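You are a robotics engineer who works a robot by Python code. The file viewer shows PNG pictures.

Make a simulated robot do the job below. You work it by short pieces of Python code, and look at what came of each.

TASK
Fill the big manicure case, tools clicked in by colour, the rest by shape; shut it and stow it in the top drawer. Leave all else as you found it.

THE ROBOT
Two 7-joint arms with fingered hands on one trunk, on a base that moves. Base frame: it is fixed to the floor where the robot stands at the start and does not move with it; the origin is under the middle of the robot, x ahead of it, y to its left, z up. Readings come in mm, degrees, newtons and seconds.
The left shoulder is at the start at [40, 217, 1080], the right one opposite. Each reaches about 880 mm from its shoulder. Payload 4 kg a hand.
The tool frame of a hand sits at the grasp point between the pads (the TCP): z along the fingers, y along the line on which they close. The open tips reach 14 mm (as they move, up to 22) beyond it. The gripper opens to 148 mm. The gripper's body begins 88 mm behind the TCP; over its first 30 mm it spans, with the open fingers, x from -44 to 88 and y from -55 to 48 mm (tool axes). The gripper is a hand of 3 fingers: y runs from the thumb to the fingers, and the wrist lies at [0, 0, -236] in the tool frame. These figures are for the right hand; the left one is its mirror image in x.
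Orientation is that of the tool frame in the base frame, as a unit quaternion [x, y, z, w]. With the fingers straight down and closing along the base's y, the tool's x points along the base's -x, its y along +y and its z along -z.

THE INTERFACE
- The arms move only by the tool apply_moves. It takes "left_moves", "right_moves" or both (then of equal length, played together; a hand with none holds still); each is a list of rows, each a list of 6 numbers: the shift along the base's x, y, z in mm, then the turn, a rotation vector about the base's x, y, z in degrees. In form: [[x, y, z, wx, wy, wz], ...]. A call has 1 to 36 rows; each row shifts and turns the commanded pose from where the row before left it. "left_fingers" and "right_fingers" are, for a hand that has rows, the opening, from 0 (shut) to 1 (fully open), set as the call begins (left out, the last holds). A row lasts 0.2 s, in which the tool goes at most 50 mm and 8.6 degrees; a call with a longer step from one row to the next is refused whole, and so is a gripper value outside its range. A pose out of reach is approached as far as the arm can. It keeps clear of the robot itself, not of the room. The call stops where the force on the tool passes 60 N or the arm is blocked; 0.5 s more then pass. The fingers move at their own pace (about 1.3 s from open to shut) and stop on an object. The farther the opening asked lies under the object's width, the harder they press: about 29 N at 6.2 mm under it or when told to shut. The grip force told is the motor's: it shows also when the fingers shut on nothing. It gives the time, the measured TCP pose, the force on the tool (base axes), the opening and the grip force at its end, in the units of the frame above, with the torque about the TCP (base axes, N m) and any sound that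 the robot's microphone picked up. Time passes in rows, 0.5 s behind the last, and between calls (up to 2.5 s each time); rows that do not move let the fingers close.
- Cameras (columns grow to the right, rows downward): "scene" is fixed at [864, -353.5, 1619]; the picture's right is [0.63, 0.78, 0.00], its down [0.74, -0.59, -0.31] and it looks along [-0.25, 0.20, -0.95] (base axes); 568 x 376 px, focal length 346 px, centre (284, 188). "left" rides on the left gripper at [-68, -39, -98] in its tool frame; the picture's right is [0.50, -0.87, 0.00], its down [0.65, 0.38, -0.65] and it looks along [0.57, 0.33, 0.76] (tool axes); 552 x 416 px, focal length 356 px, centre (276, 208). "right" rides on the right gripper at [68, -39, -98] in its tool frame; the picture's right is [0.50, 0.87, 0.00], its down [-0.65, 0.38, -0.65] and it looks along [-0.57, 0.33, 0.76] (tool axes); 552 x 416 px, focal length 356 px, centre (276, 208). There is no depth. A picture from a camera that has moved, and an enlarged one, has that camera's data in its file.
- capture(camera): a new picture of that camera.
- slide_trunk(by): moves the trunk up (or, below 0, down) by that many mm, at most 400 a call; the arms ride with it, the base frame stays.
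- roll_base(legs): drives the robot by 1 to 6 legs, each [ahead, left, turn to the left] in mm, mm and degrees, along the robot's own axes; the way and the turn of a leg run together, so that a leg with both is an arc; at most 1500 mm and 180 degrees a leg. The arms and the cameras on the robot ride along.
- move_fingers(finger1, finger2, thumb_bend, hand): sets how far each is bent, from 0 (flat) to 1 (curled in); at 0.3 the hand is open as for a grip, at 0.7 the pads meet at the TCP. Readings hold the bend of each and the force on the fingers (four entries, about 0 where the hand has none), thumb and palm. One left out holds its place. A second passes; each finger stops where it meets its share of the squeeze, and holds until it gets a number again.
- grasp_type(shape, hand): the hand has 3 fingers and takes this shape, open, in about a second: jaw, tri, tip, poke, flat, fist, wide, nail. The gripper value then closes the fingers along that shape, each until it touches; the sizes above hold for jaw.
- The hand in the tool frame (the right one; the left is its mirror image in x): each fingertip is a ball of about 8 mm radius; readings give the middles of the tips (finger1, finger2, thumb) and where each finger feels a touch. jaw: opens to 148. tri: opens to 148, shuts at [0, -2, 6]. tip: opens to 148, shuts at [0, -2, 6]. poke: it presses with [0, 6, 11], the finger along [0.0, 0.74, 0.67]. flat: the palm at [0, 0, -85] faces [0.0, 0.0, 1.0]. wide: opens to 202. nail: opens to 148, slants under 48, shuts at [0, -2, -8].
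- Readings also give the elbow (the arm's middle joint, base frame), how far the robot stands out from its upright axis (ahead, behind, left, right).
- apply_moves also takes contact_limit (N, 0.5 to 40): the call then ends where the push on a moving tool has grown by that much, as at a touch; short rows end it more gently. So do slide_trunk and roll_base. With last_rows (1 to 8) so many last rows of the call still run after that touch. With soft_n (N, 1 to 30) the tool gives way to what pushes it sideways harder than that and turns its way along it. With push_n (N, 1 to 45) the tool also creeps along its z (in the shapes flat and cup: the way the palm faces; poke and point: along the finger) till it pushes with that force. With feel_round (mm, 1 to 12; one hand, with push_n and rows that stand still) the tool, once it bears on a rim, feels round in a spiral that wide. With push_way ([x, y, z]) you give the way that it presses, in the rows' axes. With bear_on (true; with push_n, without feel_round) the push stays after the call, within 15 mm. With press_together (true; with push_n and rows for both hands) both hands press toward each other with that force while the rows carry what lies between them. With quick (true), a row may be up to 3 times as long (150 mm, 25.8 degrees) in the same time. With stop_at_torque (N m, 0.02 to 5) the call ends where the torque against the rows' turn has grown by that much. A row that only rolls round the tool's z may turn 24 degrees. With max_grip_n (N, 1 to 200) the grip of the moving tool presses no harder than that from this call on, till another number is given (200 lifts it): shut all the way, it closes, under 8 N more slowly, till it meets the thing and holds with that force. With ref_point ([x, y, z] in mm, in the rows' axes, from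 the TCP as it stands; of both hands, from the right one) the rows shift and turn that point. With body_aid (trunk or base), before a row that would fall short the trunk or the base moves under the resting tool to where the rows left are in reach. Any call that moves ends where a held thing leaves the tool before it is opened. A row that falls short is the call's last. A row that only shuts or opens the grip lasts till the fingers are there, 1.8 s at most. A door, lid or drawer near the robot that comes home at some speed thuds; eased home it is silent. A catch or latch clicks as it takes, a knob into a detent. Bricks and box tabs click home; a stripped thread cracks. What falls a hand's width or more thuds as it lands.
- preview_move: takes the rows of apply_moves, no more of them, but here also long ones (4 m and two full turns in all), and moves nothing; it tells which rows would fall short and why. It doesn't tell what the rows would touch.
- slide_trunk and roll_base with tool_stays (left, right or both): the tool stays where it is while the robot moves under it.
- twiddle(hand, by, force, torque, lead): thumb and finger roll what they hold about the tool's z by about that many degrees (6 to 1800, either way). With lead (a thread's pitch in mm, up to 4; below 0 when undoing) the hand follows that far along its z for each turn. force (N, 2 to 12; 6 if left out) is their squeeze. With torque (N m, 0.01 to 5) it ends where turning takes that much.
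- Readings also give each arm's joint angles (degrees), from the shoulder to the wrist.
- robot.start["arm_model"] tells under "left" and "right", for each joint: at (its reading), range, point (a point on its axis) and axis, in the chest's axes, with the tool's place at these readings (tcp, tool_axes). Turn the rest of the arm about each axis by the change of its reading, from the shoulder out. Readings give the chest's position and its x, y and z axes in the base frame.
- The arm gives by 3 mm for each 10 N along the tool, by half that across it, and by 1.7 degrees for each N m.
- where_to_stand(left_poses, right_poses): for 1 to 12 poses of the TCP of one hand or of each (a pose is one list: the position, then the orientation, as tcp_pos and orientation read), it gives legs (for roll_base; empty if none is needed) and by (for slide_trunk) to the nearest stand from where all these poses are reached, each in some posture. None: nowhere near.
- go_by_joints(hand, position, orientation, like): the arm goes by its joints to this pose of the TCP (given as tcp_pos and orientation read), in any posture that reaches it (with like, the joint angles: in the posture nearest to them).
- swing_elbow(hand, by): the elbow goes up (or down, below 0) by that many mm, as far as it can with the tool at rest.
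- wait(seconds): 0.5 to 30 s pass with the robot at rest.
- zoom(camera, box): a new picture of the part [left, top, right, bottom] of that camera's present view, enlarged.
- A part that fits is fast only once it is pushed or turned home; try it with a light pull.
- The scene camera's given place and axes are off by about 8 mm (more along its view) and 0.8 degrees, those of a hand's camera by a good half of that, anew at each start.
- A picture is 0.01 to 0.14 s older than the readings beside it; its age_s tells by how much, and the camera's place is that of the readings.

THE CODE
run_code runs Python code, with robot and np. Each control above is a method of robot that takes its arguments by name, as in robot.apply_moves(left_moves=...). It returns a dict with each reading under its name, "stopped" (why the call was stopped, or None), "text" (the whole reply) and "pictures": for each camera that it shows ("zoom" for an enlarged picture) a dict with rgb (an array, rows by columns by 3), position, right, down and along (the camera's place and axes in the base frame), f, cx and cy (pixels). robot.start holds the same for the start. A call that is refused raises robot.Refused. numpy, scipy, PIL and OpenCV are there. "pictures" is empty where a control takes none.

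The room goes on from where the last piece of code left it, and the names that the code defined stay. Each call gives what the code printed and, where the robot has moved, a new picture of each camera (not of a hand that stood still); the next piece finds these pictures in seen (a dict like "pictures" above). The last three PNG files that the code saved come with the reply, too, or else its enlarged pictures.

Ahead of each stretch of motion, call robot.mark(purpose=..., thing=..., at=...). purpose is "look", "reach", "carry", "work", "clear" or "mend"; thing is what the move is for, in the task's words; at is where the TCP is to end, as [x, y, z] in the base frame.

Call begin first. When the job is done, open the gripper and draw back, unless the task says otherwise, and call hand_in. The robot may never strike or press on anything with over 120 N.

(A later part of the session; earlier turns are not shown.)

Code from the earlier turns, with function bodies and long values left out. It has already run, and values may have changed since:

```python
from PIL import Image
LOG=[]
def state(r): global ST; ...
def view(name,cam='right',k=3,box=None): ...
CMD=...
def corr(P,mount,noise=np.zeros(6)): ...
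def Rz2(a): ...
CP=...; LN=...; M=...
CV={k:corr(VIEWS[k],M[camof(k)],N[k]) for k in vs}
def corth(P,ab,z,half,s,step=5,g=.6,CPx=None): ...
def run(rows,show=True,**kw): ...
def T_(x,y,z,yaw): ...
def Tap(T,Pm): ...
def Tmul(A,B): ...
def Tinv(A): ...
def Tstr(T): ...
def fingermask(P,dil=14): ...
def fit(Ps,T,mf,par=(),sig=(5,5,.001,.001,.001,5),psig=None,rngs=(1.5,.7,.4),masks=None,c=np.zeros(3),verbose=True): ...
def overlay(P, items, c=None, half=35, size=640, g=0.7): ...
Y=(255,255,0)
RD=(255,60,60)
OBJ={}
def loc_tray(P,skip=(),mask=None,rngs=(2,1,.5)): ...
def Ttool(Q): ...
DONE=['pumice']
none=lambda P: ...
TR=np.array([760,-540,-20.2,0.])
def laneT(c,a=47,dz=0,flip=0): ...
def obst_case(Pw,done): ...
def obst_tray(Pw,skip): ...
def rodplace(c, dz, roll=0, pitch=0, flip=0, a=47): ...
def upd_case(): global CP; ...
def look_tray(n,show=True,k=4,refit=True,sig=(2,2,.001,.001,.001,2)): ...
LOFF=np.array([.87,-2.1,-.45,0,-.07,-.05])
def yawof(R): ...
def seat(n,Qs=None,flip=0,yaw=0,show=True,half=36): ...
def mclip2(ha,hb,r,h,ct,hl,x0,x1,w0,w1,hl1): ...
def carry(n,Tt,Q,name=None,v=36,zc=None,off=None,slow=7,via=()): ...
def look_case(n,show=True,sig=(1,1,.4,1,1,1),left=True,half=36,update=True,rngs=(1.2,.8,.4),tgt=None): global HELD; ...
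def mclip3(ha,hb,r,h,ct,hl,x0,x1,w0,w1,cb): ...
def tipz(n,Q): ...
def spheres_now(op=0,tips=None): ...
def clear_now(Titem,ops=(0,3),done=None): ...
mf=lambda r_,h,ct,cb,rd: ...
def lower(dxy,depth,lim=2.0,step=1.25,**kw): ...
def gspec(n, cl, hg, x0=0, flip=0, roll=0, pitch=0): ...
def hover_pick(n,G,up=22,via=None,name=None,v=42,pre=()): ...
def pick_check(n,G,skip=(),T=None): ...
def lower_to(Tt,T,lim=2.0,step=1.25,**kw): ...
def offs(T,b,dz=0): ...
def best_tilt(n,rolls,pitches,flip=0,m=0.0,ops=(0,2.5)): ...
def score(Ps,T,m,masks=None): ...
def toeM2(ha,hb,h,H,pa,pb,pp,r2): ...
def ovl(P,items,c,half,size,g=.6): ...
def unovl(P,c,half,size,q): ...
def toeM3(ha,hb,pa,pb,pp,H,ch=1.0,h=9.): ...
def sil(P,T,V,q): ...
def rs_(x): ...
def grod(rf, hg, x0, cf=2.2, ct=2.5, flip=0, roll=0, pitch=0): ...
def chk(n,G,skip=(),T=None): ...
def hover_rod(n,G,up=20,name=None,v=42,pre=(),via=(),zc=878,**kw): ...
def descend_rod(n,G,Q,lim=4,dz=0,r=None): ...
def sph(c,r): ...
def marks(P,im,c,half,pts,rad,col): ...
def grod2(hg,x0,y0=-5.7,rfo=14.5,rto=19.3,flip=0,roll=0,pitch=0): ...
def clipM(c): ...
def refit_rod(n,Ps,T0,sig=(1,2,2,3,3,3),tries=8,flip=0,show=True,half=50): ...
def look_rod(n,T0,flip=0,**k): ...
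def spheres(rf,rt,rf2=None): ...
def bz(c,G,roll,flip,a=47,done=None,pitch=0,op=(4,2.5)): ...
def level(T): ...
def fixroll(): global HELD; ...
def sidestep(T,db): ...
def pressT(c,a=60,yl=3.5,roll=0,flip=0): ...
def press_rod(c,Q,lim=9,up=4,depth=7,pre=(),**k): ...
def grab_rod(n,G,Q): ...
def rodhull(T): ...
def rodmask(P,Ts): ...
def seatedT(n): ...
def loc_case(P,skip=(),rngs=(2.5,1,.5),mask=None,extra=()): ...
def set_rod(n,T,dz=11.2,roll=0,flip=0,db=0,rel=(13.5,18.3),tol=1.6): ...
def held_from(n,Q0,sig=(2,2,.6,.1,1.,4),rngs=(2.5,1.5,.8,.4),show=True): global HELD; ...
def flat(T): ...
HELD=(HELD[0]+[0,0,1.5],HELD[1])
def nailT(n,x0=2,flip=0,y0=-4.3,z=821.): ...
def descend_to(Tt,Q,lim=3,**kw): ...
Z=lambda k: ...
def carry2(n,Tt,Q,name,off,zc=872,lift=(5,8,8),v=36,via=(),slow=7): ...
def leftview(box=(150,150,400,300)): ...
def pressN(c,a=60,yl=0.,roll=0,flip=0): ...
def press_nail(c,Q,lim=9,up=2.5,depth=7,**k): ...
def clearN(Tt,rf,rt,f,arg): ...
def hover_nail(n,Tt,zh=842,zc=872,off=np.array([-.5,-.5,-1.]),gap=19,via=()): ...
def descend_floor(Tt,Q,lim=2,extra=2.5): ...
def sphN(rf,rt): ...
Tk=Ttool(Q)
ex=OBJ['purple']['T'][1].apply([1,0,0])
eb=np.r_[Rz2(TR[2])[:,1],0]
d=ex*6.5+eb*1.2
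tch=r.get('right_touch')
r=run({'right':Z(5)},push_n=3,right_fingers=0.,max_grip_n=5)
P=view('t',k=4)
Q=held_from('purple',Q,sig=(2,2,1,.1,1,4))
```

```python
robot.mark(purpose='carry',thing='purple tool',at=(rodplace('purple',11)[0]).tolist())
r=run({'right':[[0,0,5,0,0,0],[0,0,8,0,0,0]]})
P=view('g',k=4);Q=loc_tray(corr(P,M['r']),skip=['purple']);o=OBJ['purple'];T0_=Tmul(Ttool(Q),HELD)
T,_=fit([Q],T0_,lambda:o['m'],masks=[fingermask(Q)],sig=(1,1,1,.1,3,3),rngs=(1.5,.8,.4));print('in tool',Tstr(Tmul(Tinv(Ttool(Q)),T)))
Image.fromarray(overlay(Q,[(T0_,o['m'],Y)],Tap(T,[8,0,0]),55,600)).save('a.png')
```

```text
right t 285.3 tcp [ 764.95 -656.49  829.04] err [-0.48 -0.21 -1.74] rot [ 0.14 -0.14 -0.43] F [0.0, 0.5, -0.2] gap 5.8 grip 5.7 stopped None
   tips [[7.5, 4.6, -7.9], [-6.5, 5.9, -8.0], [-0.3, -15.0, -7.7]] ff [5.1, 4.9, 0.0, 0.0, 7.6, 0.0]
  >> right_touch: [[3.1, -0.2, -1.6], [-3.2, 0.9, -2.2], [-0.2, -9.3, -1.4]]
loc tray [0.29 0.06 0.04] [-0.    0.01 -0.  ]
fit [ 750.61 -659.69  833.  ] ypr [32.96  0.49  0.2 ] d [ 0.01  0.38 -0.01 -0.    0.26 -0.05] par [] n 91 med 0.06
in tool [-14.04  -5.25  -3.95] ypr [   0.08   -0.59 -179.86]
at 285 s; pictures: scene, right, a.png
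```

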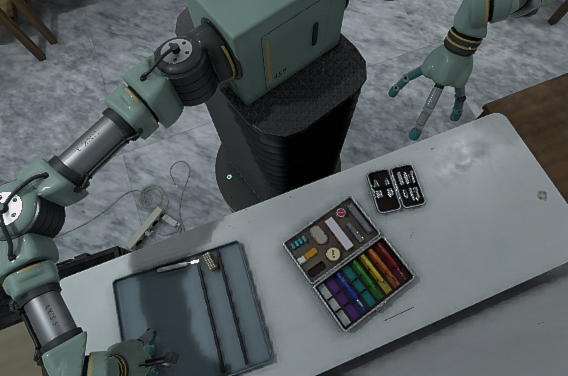

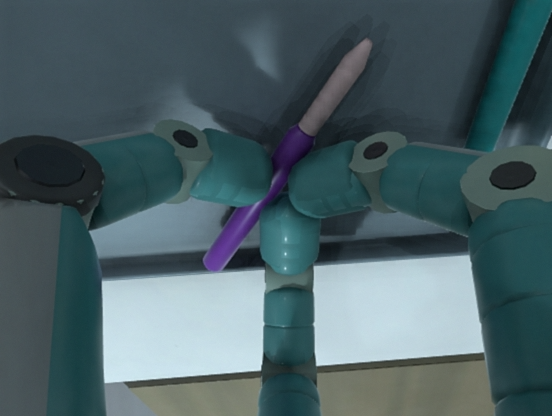

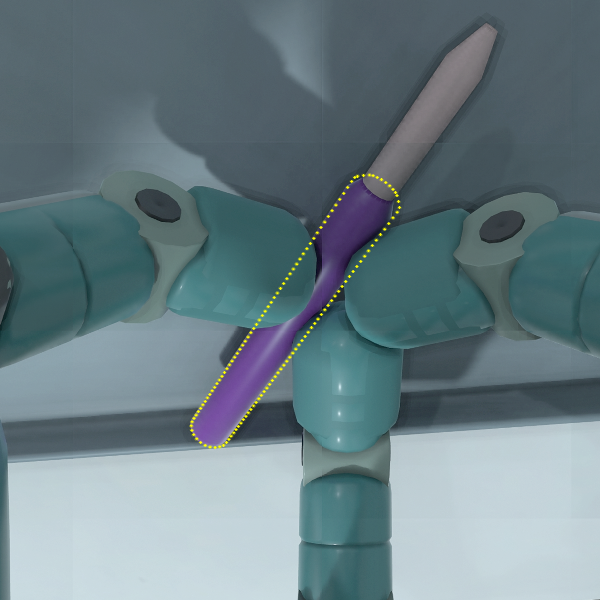

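```python
def clrN(Titem,rs=((8.5,14.5),(15.3,15.3))):
    Tt=Tmul(Titem,Tinv(HELD));return min(min(clearN(Tt,a,b,obst_case,DONE)) for a,b in rs)
print([(dz,clrN(rodplace('purple',dz))) for dz in(9,10,11,12)],clearN(pressN('purple',flip=180),8,7,obst_case,DONE))
Tt=rodplace('purple',16)
r=carry2('purple',Tt,Q,'purple tool',off=np.array([0.5,-1,-1.]),zc=862,lift=(8,))
if not r['stopped']:
    Q,T=look_case('purple',sig=(1.5,1.5,2,.1,2,2),rngs=(2.5,1.2,.8,.4),half=45,tgt=Tt)
```

```text
[(9, (2.5, 'clip')), (10, (3.5, 'clip')), (11, (4.4, 'clip')), (12, (5.4, 'clip'))] [(2.0, 'clip'), (2.0, 'clip'), (3.9, 'blue')]
right t 290.2 tcp [ 929.36 -260.72  834.04] err [ 0.21 -1.13 -1.33] rot [ 0.22 -0.12 -0.28] F [-0.2, 0.3, 0.4] gap 6.5 grip 5.1 stopped None
   tips [[5.3, 5.6, -9.1], [-6.5, 5.9, -8.0], [-0.3, -15.0, -7.7]] ff [4.3, 4.5, 0.1, 0.0, 5.7, 0.1]
  >> right_touch: [[2.8, 1.0, -4.1], [-3.2, 0.8, -3.1], [1.1, -9.5, -2.0]]
loc case [ 1.14 -1.38 -1.88] [0.15 0.01 0.02] n 318 med 0.04
tool-cmd [ 1.35 -2.75 -3.12]
loc case [ 0.13  0.04 -0.24] [ 0.01 -0.05 -0.01] n 238 med 0.10
carried [ 0.96 -1.72 13.9 ] ypr [0.13 0.08 0.03] 
seen    [-0.04 -1.89 13.52] ypr [-0.14  0.29  0.02]
target  [ 0.  0. 16.] ypr [0. 0. 0.]
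at 290 s; pictures: scene, right, a.png
```

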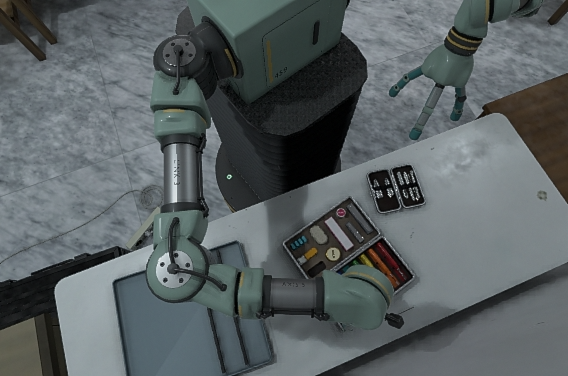

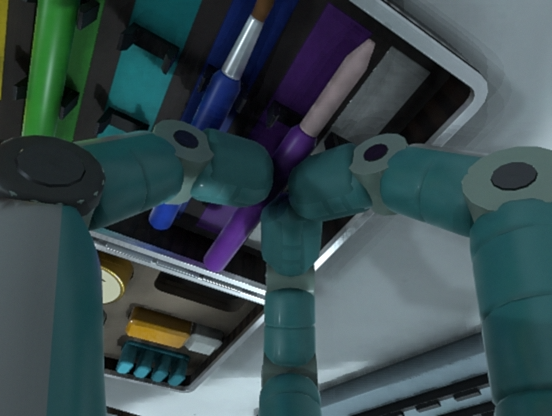

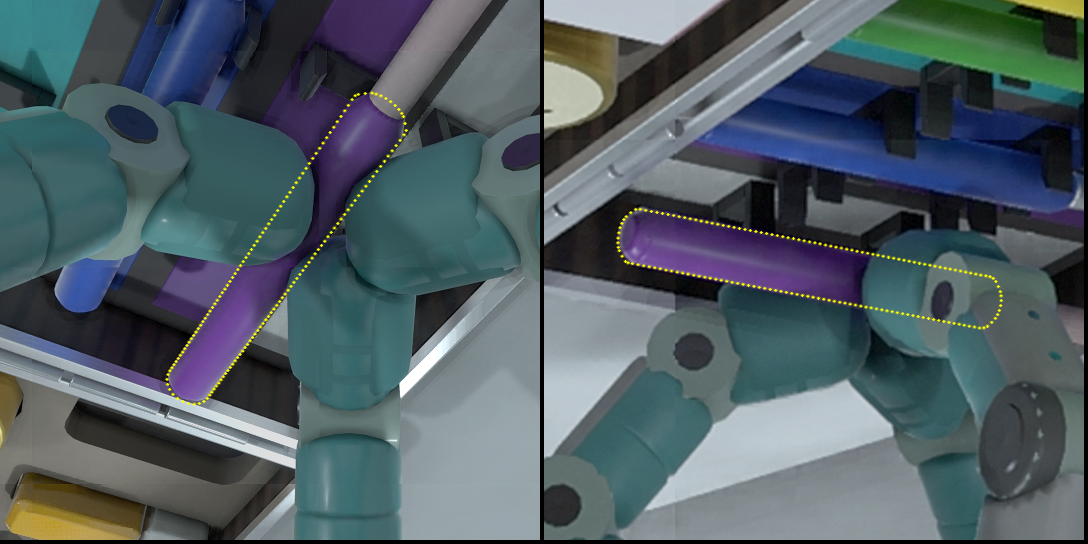

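```python
def set_nail(n,T,dz=9,roll=0,db=0,tol=1.6,gap=15):
    Tt=sidestep(rodplace(n,dz,roll),db);lower_to(Tt,T,lim=1.5,step=1.1)
    Q,T=look_case(n,sig=(1,1,1,.1,2,2),rngs=(1.2,.8,.4),half=45,tgt=Tt,show=False)
    d=Tmul(Tinv(rodplace(n,dz)),T);ends=Tap(d,np.array([[-2,0,0],[28,0,0.]]));print('at the clips',ends.round(1).tolist())
    if np.abs(ends[:,1]-db).max()>tol or ends[:,2].max()>2.2:
        Image.fromarray(overlay(Q,[(T,OBJ[n]['m'],Y)],Tap(T,[12,0,0]),55,600)).save('a.png');return Q,T,False
    robot.mark(purpose='work',thing=n+' tool',at=CMD['right'][0].tolist());run({'right':Z(1)},right_fingers=gap/148)
    Q,T=look_rod(n,rodplace(n,1.2),sig=(2,2,3,.1,3,3),tries=6);return Q,T,True
Q,T,ok=set_nail('purple',T)
```

```text
lower [ 0.2   1.92 -4.44 -0.04 -0.29  0.14]
right t 291.6 tcp [ 928.42 -258.13  829.27] err [-0.94 -0.46 -1.65] rot [ 0.16  0.06 -0.31] F [0.1, -0.6, 0.2] gap 6.5 grip 5.4 stopped None
   tips [[5.3, 5.6, -9.1], [-6.5, 5.9, -8.0], [-0.3, -15.0, -7.7]] ff [4.3, 4.5, 0.1, 0.0, 5.6, 0.1]
  >> right_touch: [[1.9, 1.5, -3.7], [-3.5, 0.8, -3.3], [1.1, -9.0, -2.6]]
loc case [ 2.09 -1.53 -1.84] [ 0.06 -0.06  0.07] n 340 med 0.03
tool-cmd [ 1.02 -2.02 -3.39]
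loc case [ 0.1   0.03 -0.22] [ 0.01 -0.04 -0.01] n 213 med 0.09
carried [-0.36  0.72  8.8 ] ypr [-0.08  0.24  0.01] 
seen    [0.03 0.92 9.35] ypr [ 0.19 -0.62  0.07]
target  [0. 0. 9.] ypr [0. 0. 0.]
at the clips [[-2.0, 0.9, 0.3], [28.0, 1.0, 0.7]]
right t 292.5 tcp [ 928.38 -258.01  828.99] err [-0.98 -0.34 -1.93] rot [ 0.17  0.07 -0.32] F [0.17, -0.21, 0.05] gap 15.2 grip 0.1 stopped None
   tips [[14.2, 7.5, -7.7], [-14.4, 7.5, -7.6], [1.0, -15.9, -7.8]] ff [0.0, 0.0, 0.1, 0.1, 0.0, 0.0]
loc case [ 2.19 -1.54 -1.94] [ 0.06 -0.1   0.1 ] n 360 med 0.04
loc case [ 0.01  0.15 -0.26] [ 0.02 -0.05 -0.02] n 190 med 0.09
245 [ 0.55 -0.53  0.85] ypr [-0.49  1.32 -0.1 ]
245 [ 1.46 -0.62  0.63] ypr [-0.26  0.71  0.05]
at 293 s; pictures: scene, right, a.png
```

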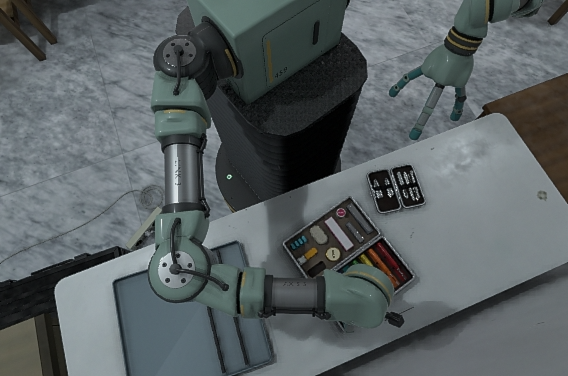

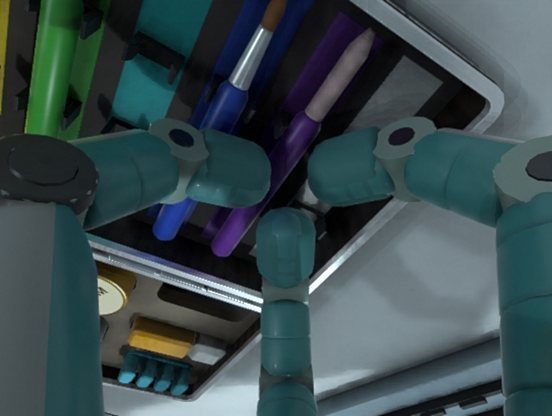

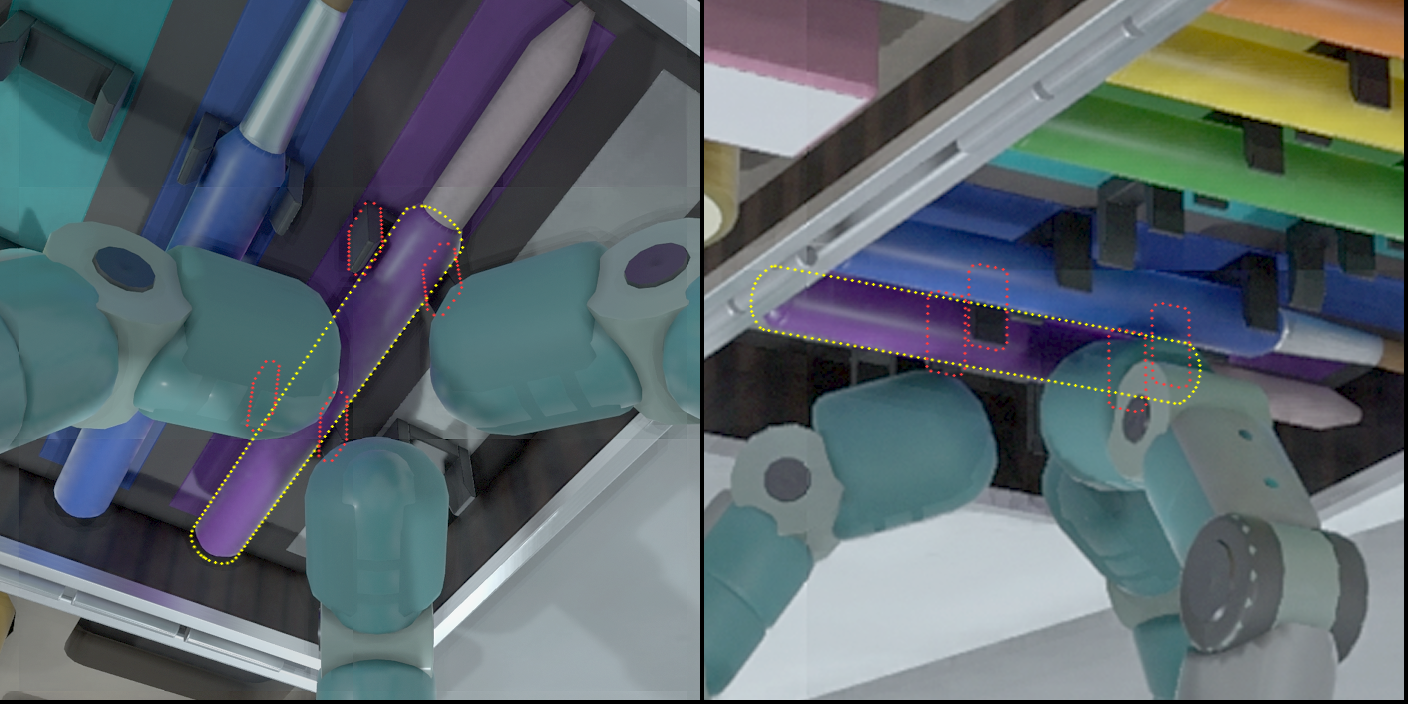

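```python
r=press_nail('purple',Q,flip=180,yl=-.5)
Q,T=look_rod('purple',rodplace('purple',1),sig=(1,1,2,.1,3,3),tries=3,show=False)
Image.fromarray(overlay(Q,[(T,OBJ['purple']['m'],Y)],Tap(T,[12,0,0]),55,600)).save('a.png')
```

```text
right t 294.9 tcp [ 928.73 -255.71  826.52] err [0. 0. 0.] rot [-0.21  0.04 -0.19] F [-0.4, 0.2, 2.3] gap 0.0 grip 8.1 stopped stopped in row 8 (right hand): the force on the tool changed by as much as was asked; the commanded pose now lies on the row's line, as far along as the tool got
   tips [[5.5, 4.1, -7.3], [-7.3, 2.1, -7.5], [0.4, -6.9, -7.4]] ff [0.0, 0.1, 0.0, 0.1, 0.0, 0.0]
  >> stopped in row 8 (right hand): the force on the tool changed by as much as was asked; the commanded pose now lies on the row's line, as far along as the tool got
loc case [ 0.8  -0.6  -1.27] [-0.01 -0.03  0.05] n 341 med 0.04
loc case [ 0.11  0.01 -0.26] [-0.   -0.04 -0.02] n 156 med 0.08
173 [0.56 0.71 1.21] ypr [-0.14  0.54  0.16]
172 [0.49 0.69 1.2 ] ypr [-0.04  0.33 -0.02]
at 295 s; pictures: scene, right, a.png
```

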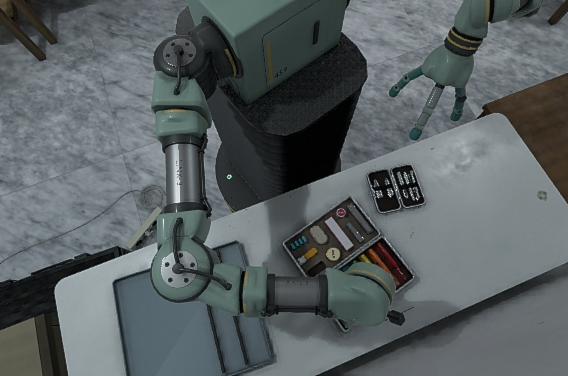

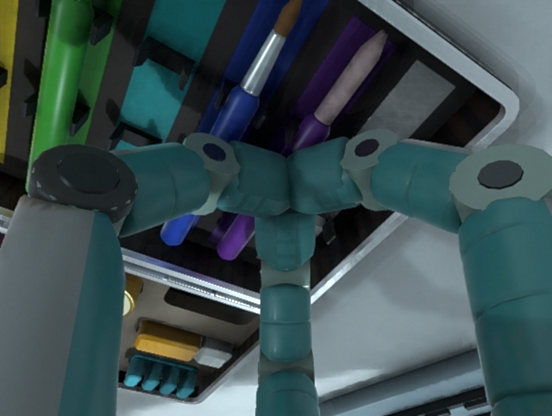

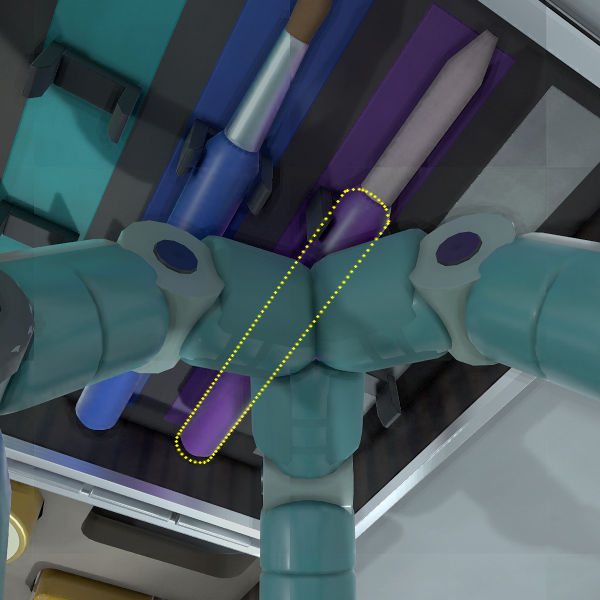

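```python
r=run({'right':[[0,0,-1.2,0,0,0]]*6},contact_limit=14)
```

```text
right t 296.4 tcp [ 928.32 -254.39  826.56] err [-0.41  1.32  7.24] rot [-0.05 -0.26 -0.23] F [-1.2, -2.0, 13.2] gap 0.0 grip 7.7 stopped None
   tips [[6.5, 2.7, -6.5], [-7.3, 2.1, -7.5], [0.4, -6.9, -7.4]] ff [0.0, 0.0, 0.0, 0.1, 0.0, 0.1]
at 296 s; pictures: scene
```

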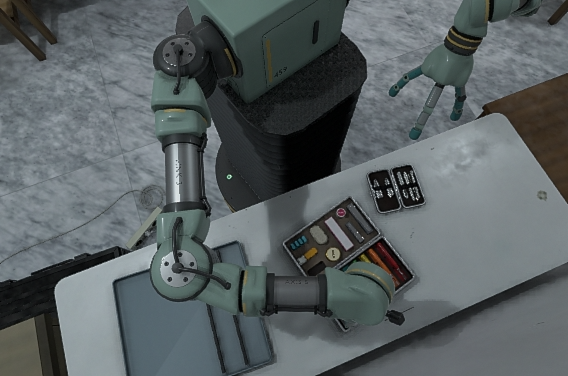

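```python
print(r['text'])
L=view('lx','left',k=6,box=[200,195,310,275]);L=corr(L,M['l'],LOFF*[1,1,1,0,0,0]+[-.2,.9,.2,-.02,-.04,.03])
P=view('h',k=4);Q=loc_case(corr(P,M['r']),skip=DONE+['purple'],rngs=(4,2,1,.5))
c_=laneT('purple',58,4)[0]
Image.fromarray(overlay(L,[(T_(0,0,0,0),clipM('purple'),RD)],c_,42,1100,.45)).save('a.png')
Image.fromarray(overlay(Q,[(T_(0,0,0,0),clipM('purple'),RD)],c_,62,1100,.5)).save('b.png')
Tk=Ttool(Q);print(Tstr(Tmul(Tinv(laneT('purple',60,0)),Tk)),Tap(Tinv(laneT('purple',60,0)),Tap(Tk,np.array(ST['right_fingertips']))).round(1))
```

```text
time_s: 296.4
left_tcp_pos: [736.7, 117.1, 962.9]
left_orientation: [0.935, -0.29, 0.138, 0.15]
left_contact_force: [0.0, 0.2, -0.1]
left_moment: [0.0, 0.03, -0.03]
left_finger_gap: 147.7
left_grip_force: 0.1
left_shape: jaw
left_bend: [0.3, 0.3, 0.3]
left_finger forces: [0.0, 0.0, 0.0, 0.0, 0.1, 0.0]
left_fingertips: [[-70.2, 40.7, 5.8], [71.3, 40.9, 5.7], [0.1, -82.0, 5.9]]
left_joint angles: [76.5, 48.7, -48.3, 139.8, -121.3, 117.9, 105.1]
left_elbow: [672.4, 446.9, 1047.5]
right_tcp_pos: [926.0, -254.9, 826.2]
right_orientation: [0.999, -0.033, 0.004, 0.001]
right_contact_force: [-1.2, -2.0, 13.2]
right_moment: [-0.01, 0.04, 0.0]
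right_finger_gap: 0.0
right_grip_force: 7.7
right_shape: nail
right_bend: [0.75, 0.74, 0.64]
right_finger forces: [0.0, 0.0, 0.0, 0.1, 0.0, 0.1]
right_fingertips: [[6.5, 2.7, -6.5], [-7.3, 2.1, -7.5], [0.4, -6.9, -7.4]]
right_joint angles: [86.6, 38.5, -88.9, 89.0, -127.5, 107.7, -70.1]
right_elbow: [726.1, -451.9, 1068.7]
right joints allow a turn about the tool's z of: [260.0, -110.0]
trunk travel left (down, up): [-257.0, 248.0]
robot x, y, heading: [376.6, -28.5, 0.1]
stands out: [645.0, 276.0, 553.0, 488.0]
chest position: [380.8, -29.2, 1086.1]
chest axes: [[1.0, 0.0004, -0.0029], [-0.0004, 1.0, -0.0005], [0.0029, 0.0005, 1.0]]
loc case [ 1.07 -1.81 -1.81] [ 0.11 -0.01  0.1 ] n 324 med 0.04
[ 0.66 -0.64  2.59] ypr [  0.1   -0.44 179.77] [[ 7.1 -3.3  9.2]
 [-6.7 -2.7 10. ]
 [ 1.   6.3 10. ]]
at 296 s; pictures: a.png, b.png
```

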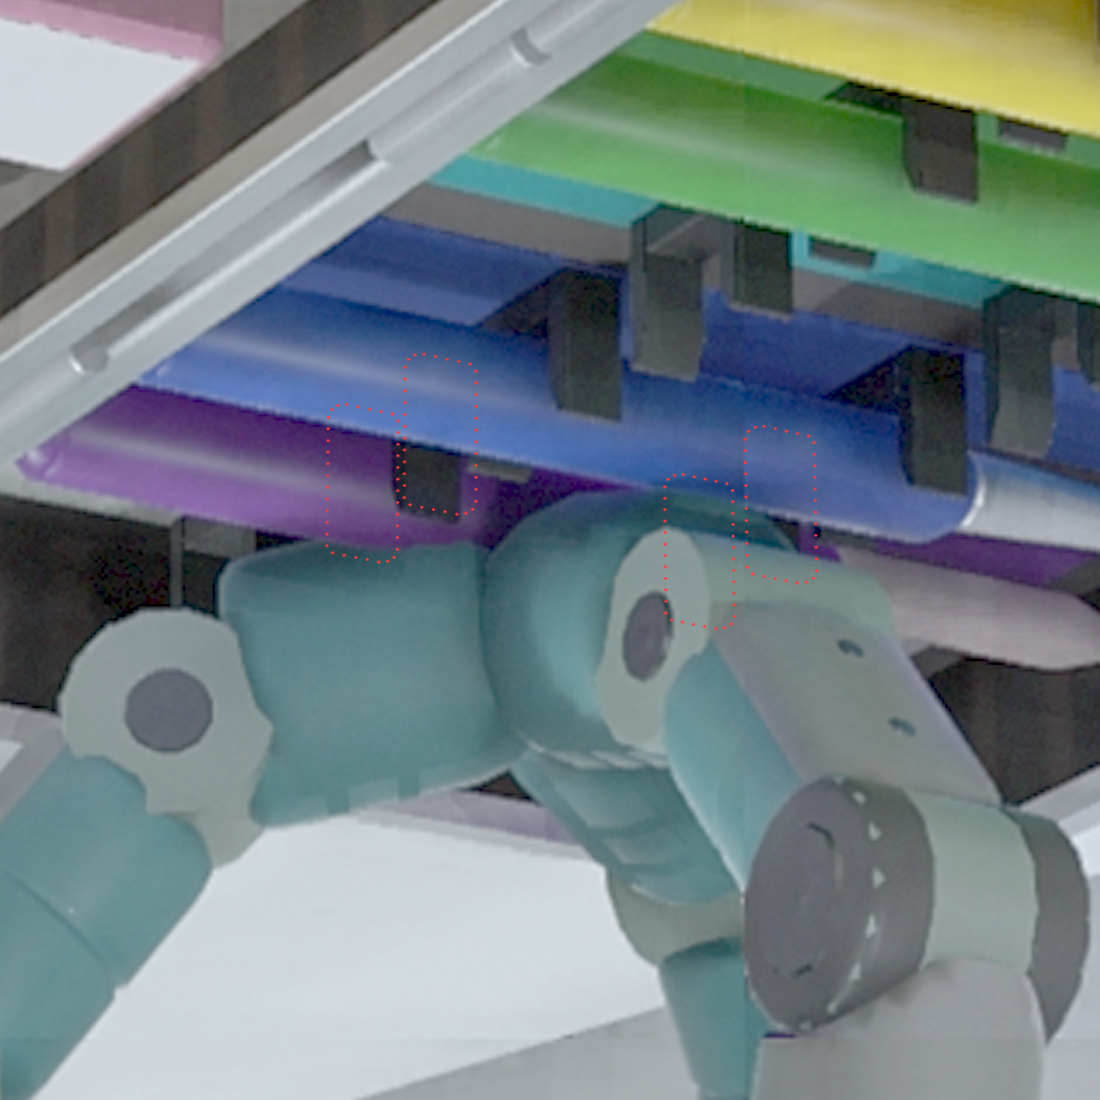

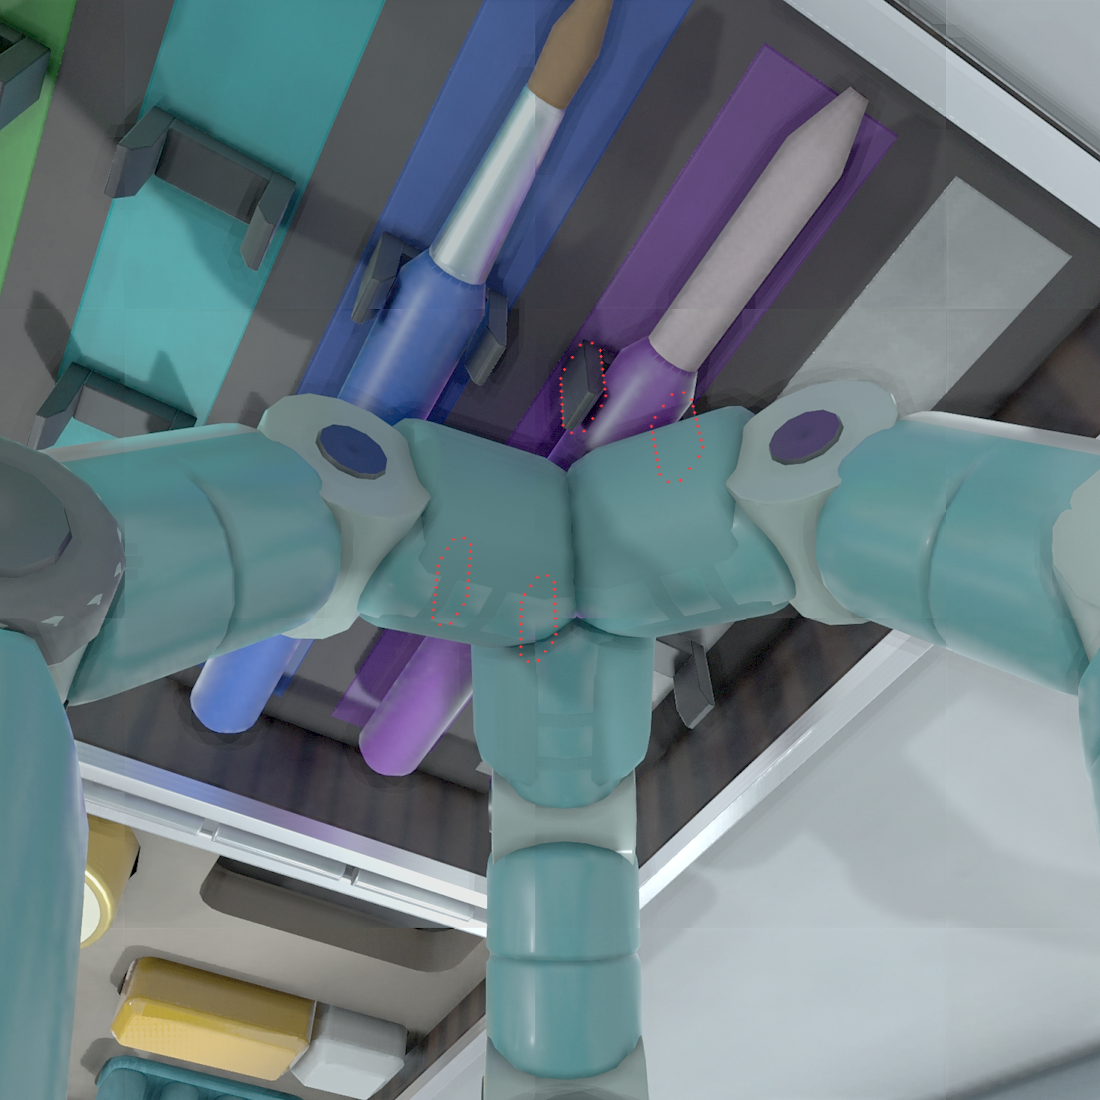

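```python
r=run({'right':[[0,0,-1.2,0,0,0]]*4},contact_limit=8)
print([l for l in r['text'].split('\n') if 'heard' in l], r['right_moment'])
```

```text
right t 297.6 tcp [ 929.98 -254.39  824.04] err [1.25 1.33 9.52] rot [-0.   -0.42 -0.26] F [-0.4, -1.5, 19.5] gap 0.0 grip 7.7 stopped None
   tips [[6.2, 3.7, -8.2], [-6.2, 3.1, -8.6], [-0.1, -5.5, -9.4]] ff [0.1, 0.0, 0.0, 0.0, 0.1, 0.0]
[] [0.06, 0.02, 0.01]
at 298 s; pictures: scene
```

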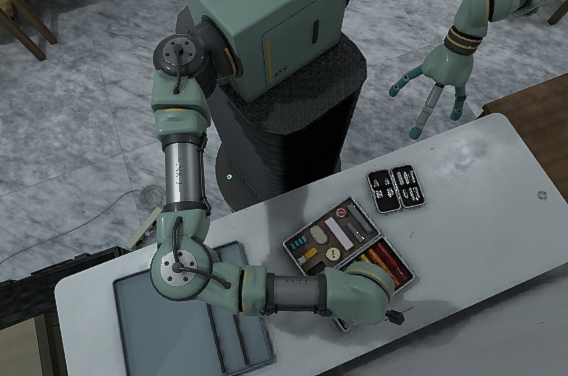

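```python
print([(r_['time_s'],l) for r_ in LOG for l in r_['text'].split('\n') if 'heard' in l])
P=view('h',k=4);Q=loc_case(corr(P,M['r']),skip=DONE+['purple'],rngs=(4,2,1,.5))
Image.fromarray(corth(Q,[60,-45],823.4,(58,55),9,5)).save('a.png')
L=leftview();Image.fromarray(corth(L,[60,0],823.4,(60,100),5.5,5)).save('b.png')
print(LN)
```

```text
[(189.2, 'heard: snap'), (206.3, 'heard: snap'), (223.9, 'heard: snap'), (250.3, 'heard: snap'), (273.2, 'heard: snap')]
loc case [-0.52 -1.6  -0.94] [ 0.06 -0.01  0.06] n 322 med 0.05
loc case [ 0.23 -0.28 -0.5 ] [ 0.02 -0.05 -0.02] n 128 med 0.11
[ 82.15  23.47  10.05 109.95   8.03]
at 298 s; pictures: a.png, b.png
```

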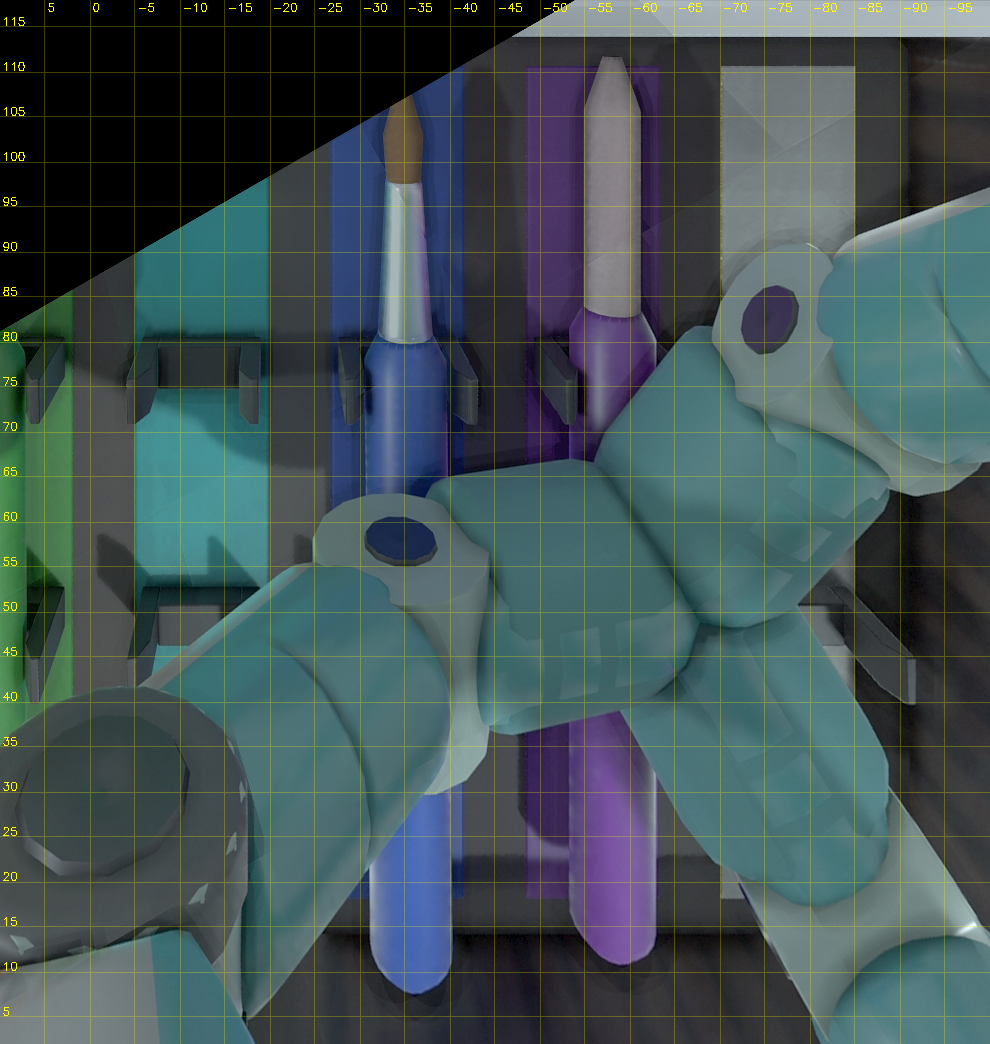

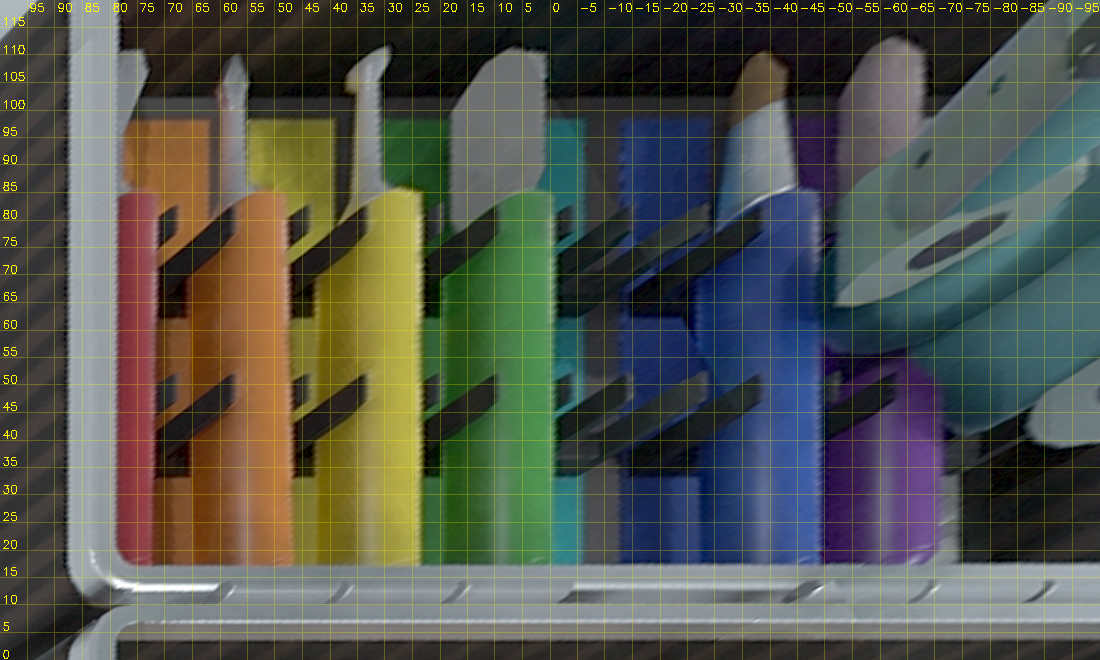

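```python
robot.mark(purpose='mend',thing='purple tool',at=(CMD['right'][0]+[-3.5,0,10]).tolist())
ea=np.r_[Rz2(CP[2])[:,0],0]
r=run({'right':[[0,0,4,0,0,0],[0,0,4,0,0,0],[0,0,2,0,0,0]]+[np.r_[-ea*1.0,0,0,0]]*4})
P=view('h',k=4);Q=loc_case(corr(P,M['r']),skip=DONE+['purple'],rngs=(4,2,1,.5))
Image.fromarray(corth(Q,[60,-45],823.4,(58,40),8,5)).save('a.png')
```

```text
right t 299.3 tcp [ 925.53 -254.48  824.67] err [0.79 0.97 0.15] rot [-0.25 -0.11 -0.28] F [1.4, -0.3, 2.8] gap 0.0 grip 8.2 stopped None
   tips [[6.2, 3.7, -8.2], [-6.6, 3.2, -8.5], [0.0, -6.0, -7.7]] ff [0.0, 0.0, 0.1, 0.0, 0.1, 0.1]
  >> heard: snap
loc case [ 0.49 -1.73 -0.3 ] [ 0.01 -0.04  0.02] n 312 med 0.04
at 299 s; pictures: scene, right, a.png
```

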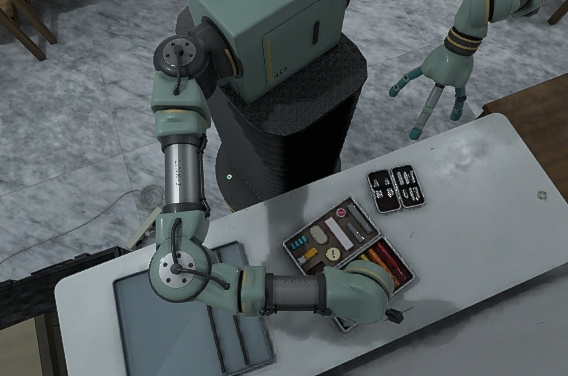

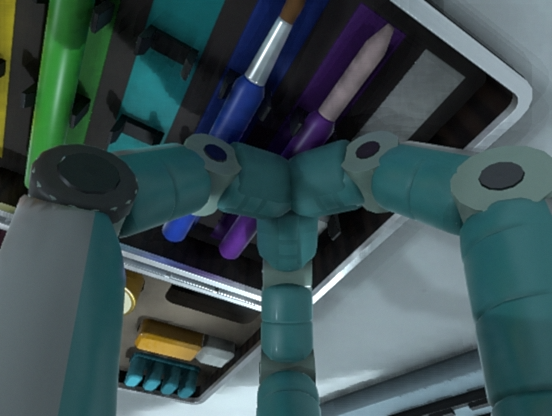

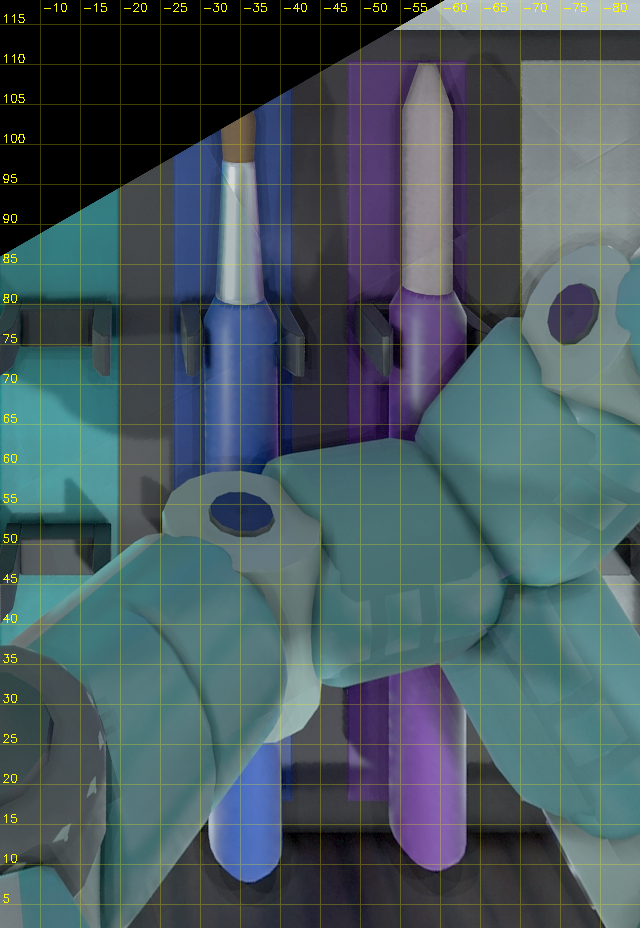

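```python
DONE.append('purple');OBJ['purple']['on']=0
rodplace.__defaults__=(0,0,0,45.6)
Tn=nailT('teal',3,180,y0=-6.1,z=823.3)
print(clearN(Tn,17.6,17.6,obst_tray,[]))
hover_nail('teal',Tn,zc=866)
upd_case();Q=look_tray('teal');CV['t14']=Q
```

```text
[(4.3, 'teal'), (4.3, 'teal'), (0.4, 'rim')]
right t 304.5 tcp [ 829.23 -655.45  840.66] err [-1.94  1.36 -1.34] rot [ 0.25  0.13 -0.26] F [0.1, -0.7, -0.4] gap 17.9 grip 0.1 stopped None
   tips [[14.8, 9.4, -8.2], [-14.7, 9.1, -7.7], [-1.2, -16.1, -8.1]] ff [0.1, 0.1, 0.0, 0.0, 0.0, 0.0]
case [ 872.73 -193.03   -3.8 ] moved [0.   0.03 0.02] n 266 med 0.05
loc tray [ 0.37 -1.45  0.26] [-0.02  0.01  0.01]
tool-cmd [-1.55 -0.05 -1.05]
fit [ 836.66 -656.58  822.56] ypr [-114.84    0.      0.  ] d [-0.81  0.39  0.   -0.    0.   -1.52] par [] n 110 med 0.06
at 304 s; pictures: scene, right, a.png
```

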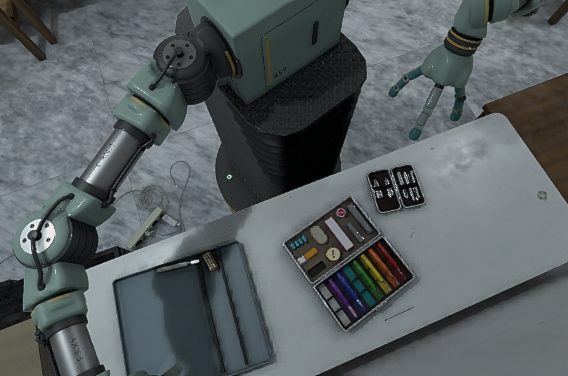

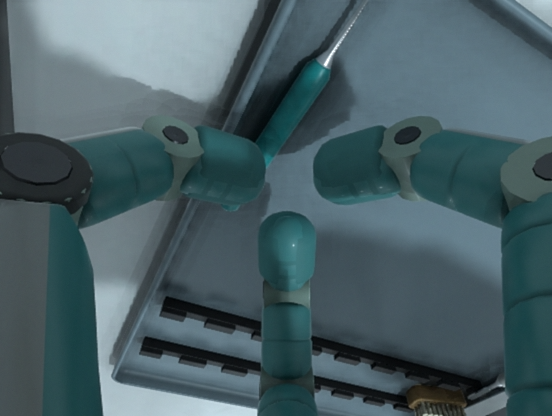

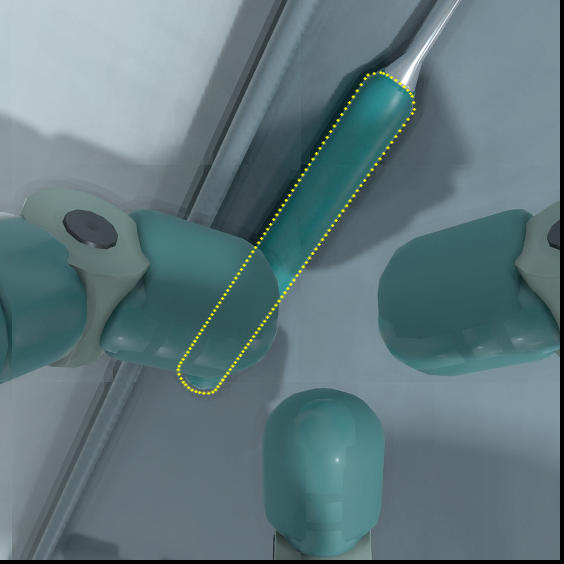

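```python
OBJ['teal']['T']=T_(837.0,-656.8,822.4,-114.0)
Tn=nailT('teal',3,180,y0=-5.8,z=823.3)
descend_floor(Tn,Q,lim=1.3,extra=2)
Q=look_tray('teal',refit=False);print(Ttool(Q)[0],Tap(Tinv(OBJ['teal']['T']),Tap(Ttool(Q),np.array(ST['right_fingertips']))).round(1).tolist())
```

```text
right t 306.3 tcp [ 831.6  -656.92  823.24] err [-0.43  0.21  0.88] rot [ 0.32 -0.05 -0.4 ] F [0.9, 0.1, 1.0] gap 18.0 grip 0.0 stopped None
   tips [[14.8, 9.4, -8.2], [-14.7, 9.1, -7.7], [-1.2, -16.1, -8.1]] ff [0.0, 0.1, 0.1, 0.1, 1.2, 0.0]
  >> right_touch: [-, -, [-1.4, -19.1, -1.5]]
loc tray [-0.91  0.01  0.15] [ 0.04  0.03 -0.08]
tool-cmd [-1.39  0.14  0.98]
fit [ 836.59 -657.    822.4 ] ypr [-114.63    0.     -0.  ] d [-0.41 -0.2   0.    0.    0.   -0.63] par [] n 130 med 0.04
[ 830.64 -656.99  823.33] [[17.6, -15.2, 9.1], [-11.9, -14.8, 8.6], [1.6, 10.3, 9.1]]
at 306 s; pictures: scene, right, a.png
```

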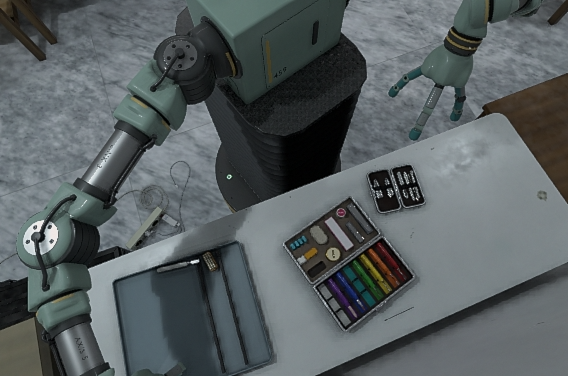

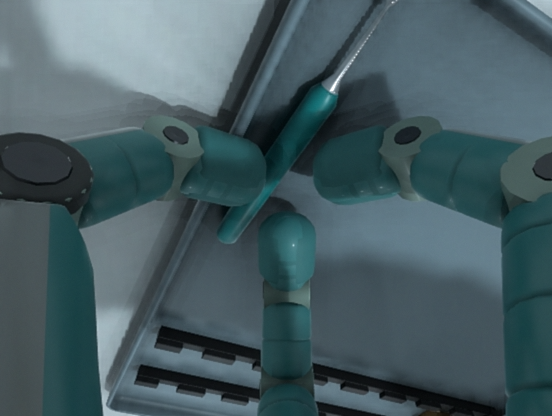

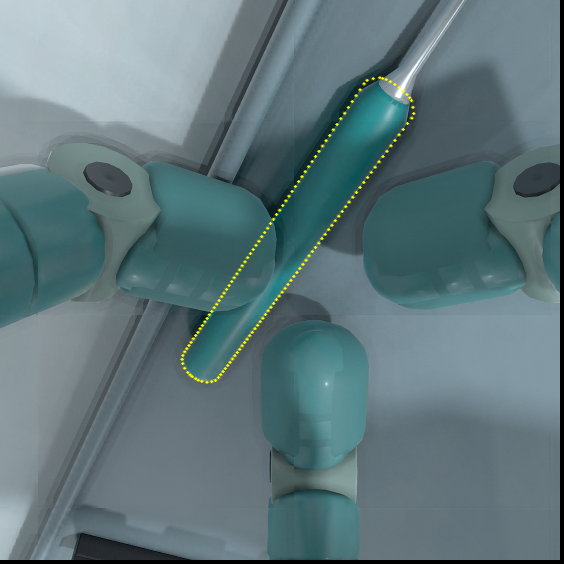

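```python
ey=CMD['right'][1].apply([0,1,0]);ey[2]=0
def sweep(ey,up=1.1,L=31,dz_end=-6.4):
    s=np.array([0,1.5,4.5,8.5,13,17.5,22,26,29,L]);z=np.interp(s,[0,1.5,21,L],[0,up,up-3.7,up+dz_end+.0])
    return np.c_[np.outer(np.diff(s),ey[:2]),np.diff(z),np.zeros((len(s)-1,3))]
r=run({'right':sweep(ey)},contact_limit=2.5)
P=view('t',k=4);Q=loc_tray(corr(P,M['r']),skip=['teal']);o=OBJ['teal'];Tk=Ttool(Q)
T0_=T_(*Tap(Tk,[-3,-6,0])[:2],822.4,-114)
T,_=fit([Q],T0_,lambda:o['m'],masks=[none(Q)],sig=(4,4,.01,.01,.01,5),rngs=(4,2.5,1.5,.8,.4));print(Tk[0],Tap(Tinv(T),Tap(Tk,np.array(ST['right_fingertips']))).round(1).tolist())
Image.fromarray(overlay(Q,[(T,o['m'],Y)],Tap(T,[8,0,0]),55,600)).save('a.png')
```

```text
right t 308.6 tcp [ 802.21 -643.29  816.66] err [-1.44  1.37 -0.39] rot [ 0.34 -0.08 -0.36] F [-0.5, -0.3, -0.1] gap 18.2 grip 0.1 stopped None
   tips [[14.8, 9.4, -8.2], [-14.7, 9.1, -7.7], [-0.2, -18.0, -7.6]] ff [0.0, 0.0, 0.1, 0.1, 0.0, 0.1]
loc tray [-0.94  0.33 -0.44] [ 0.1  -0.1  -0.02]
fit [ 805.29 -643.22  822.4 ] ypr [-116.07   -0.     -0.  ] d [-2.5  -0.4  -0.   -0.    0.   -2.07] par [] n 151 med 0.03
[ 801.08 -643.12  816.13] [[16.9, -12.7, 1.9], [-12.6, -13.4, 1.4], [0.9, 14.1, 1.4]]
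at 309 s; pictures: scene, right, a.png
```

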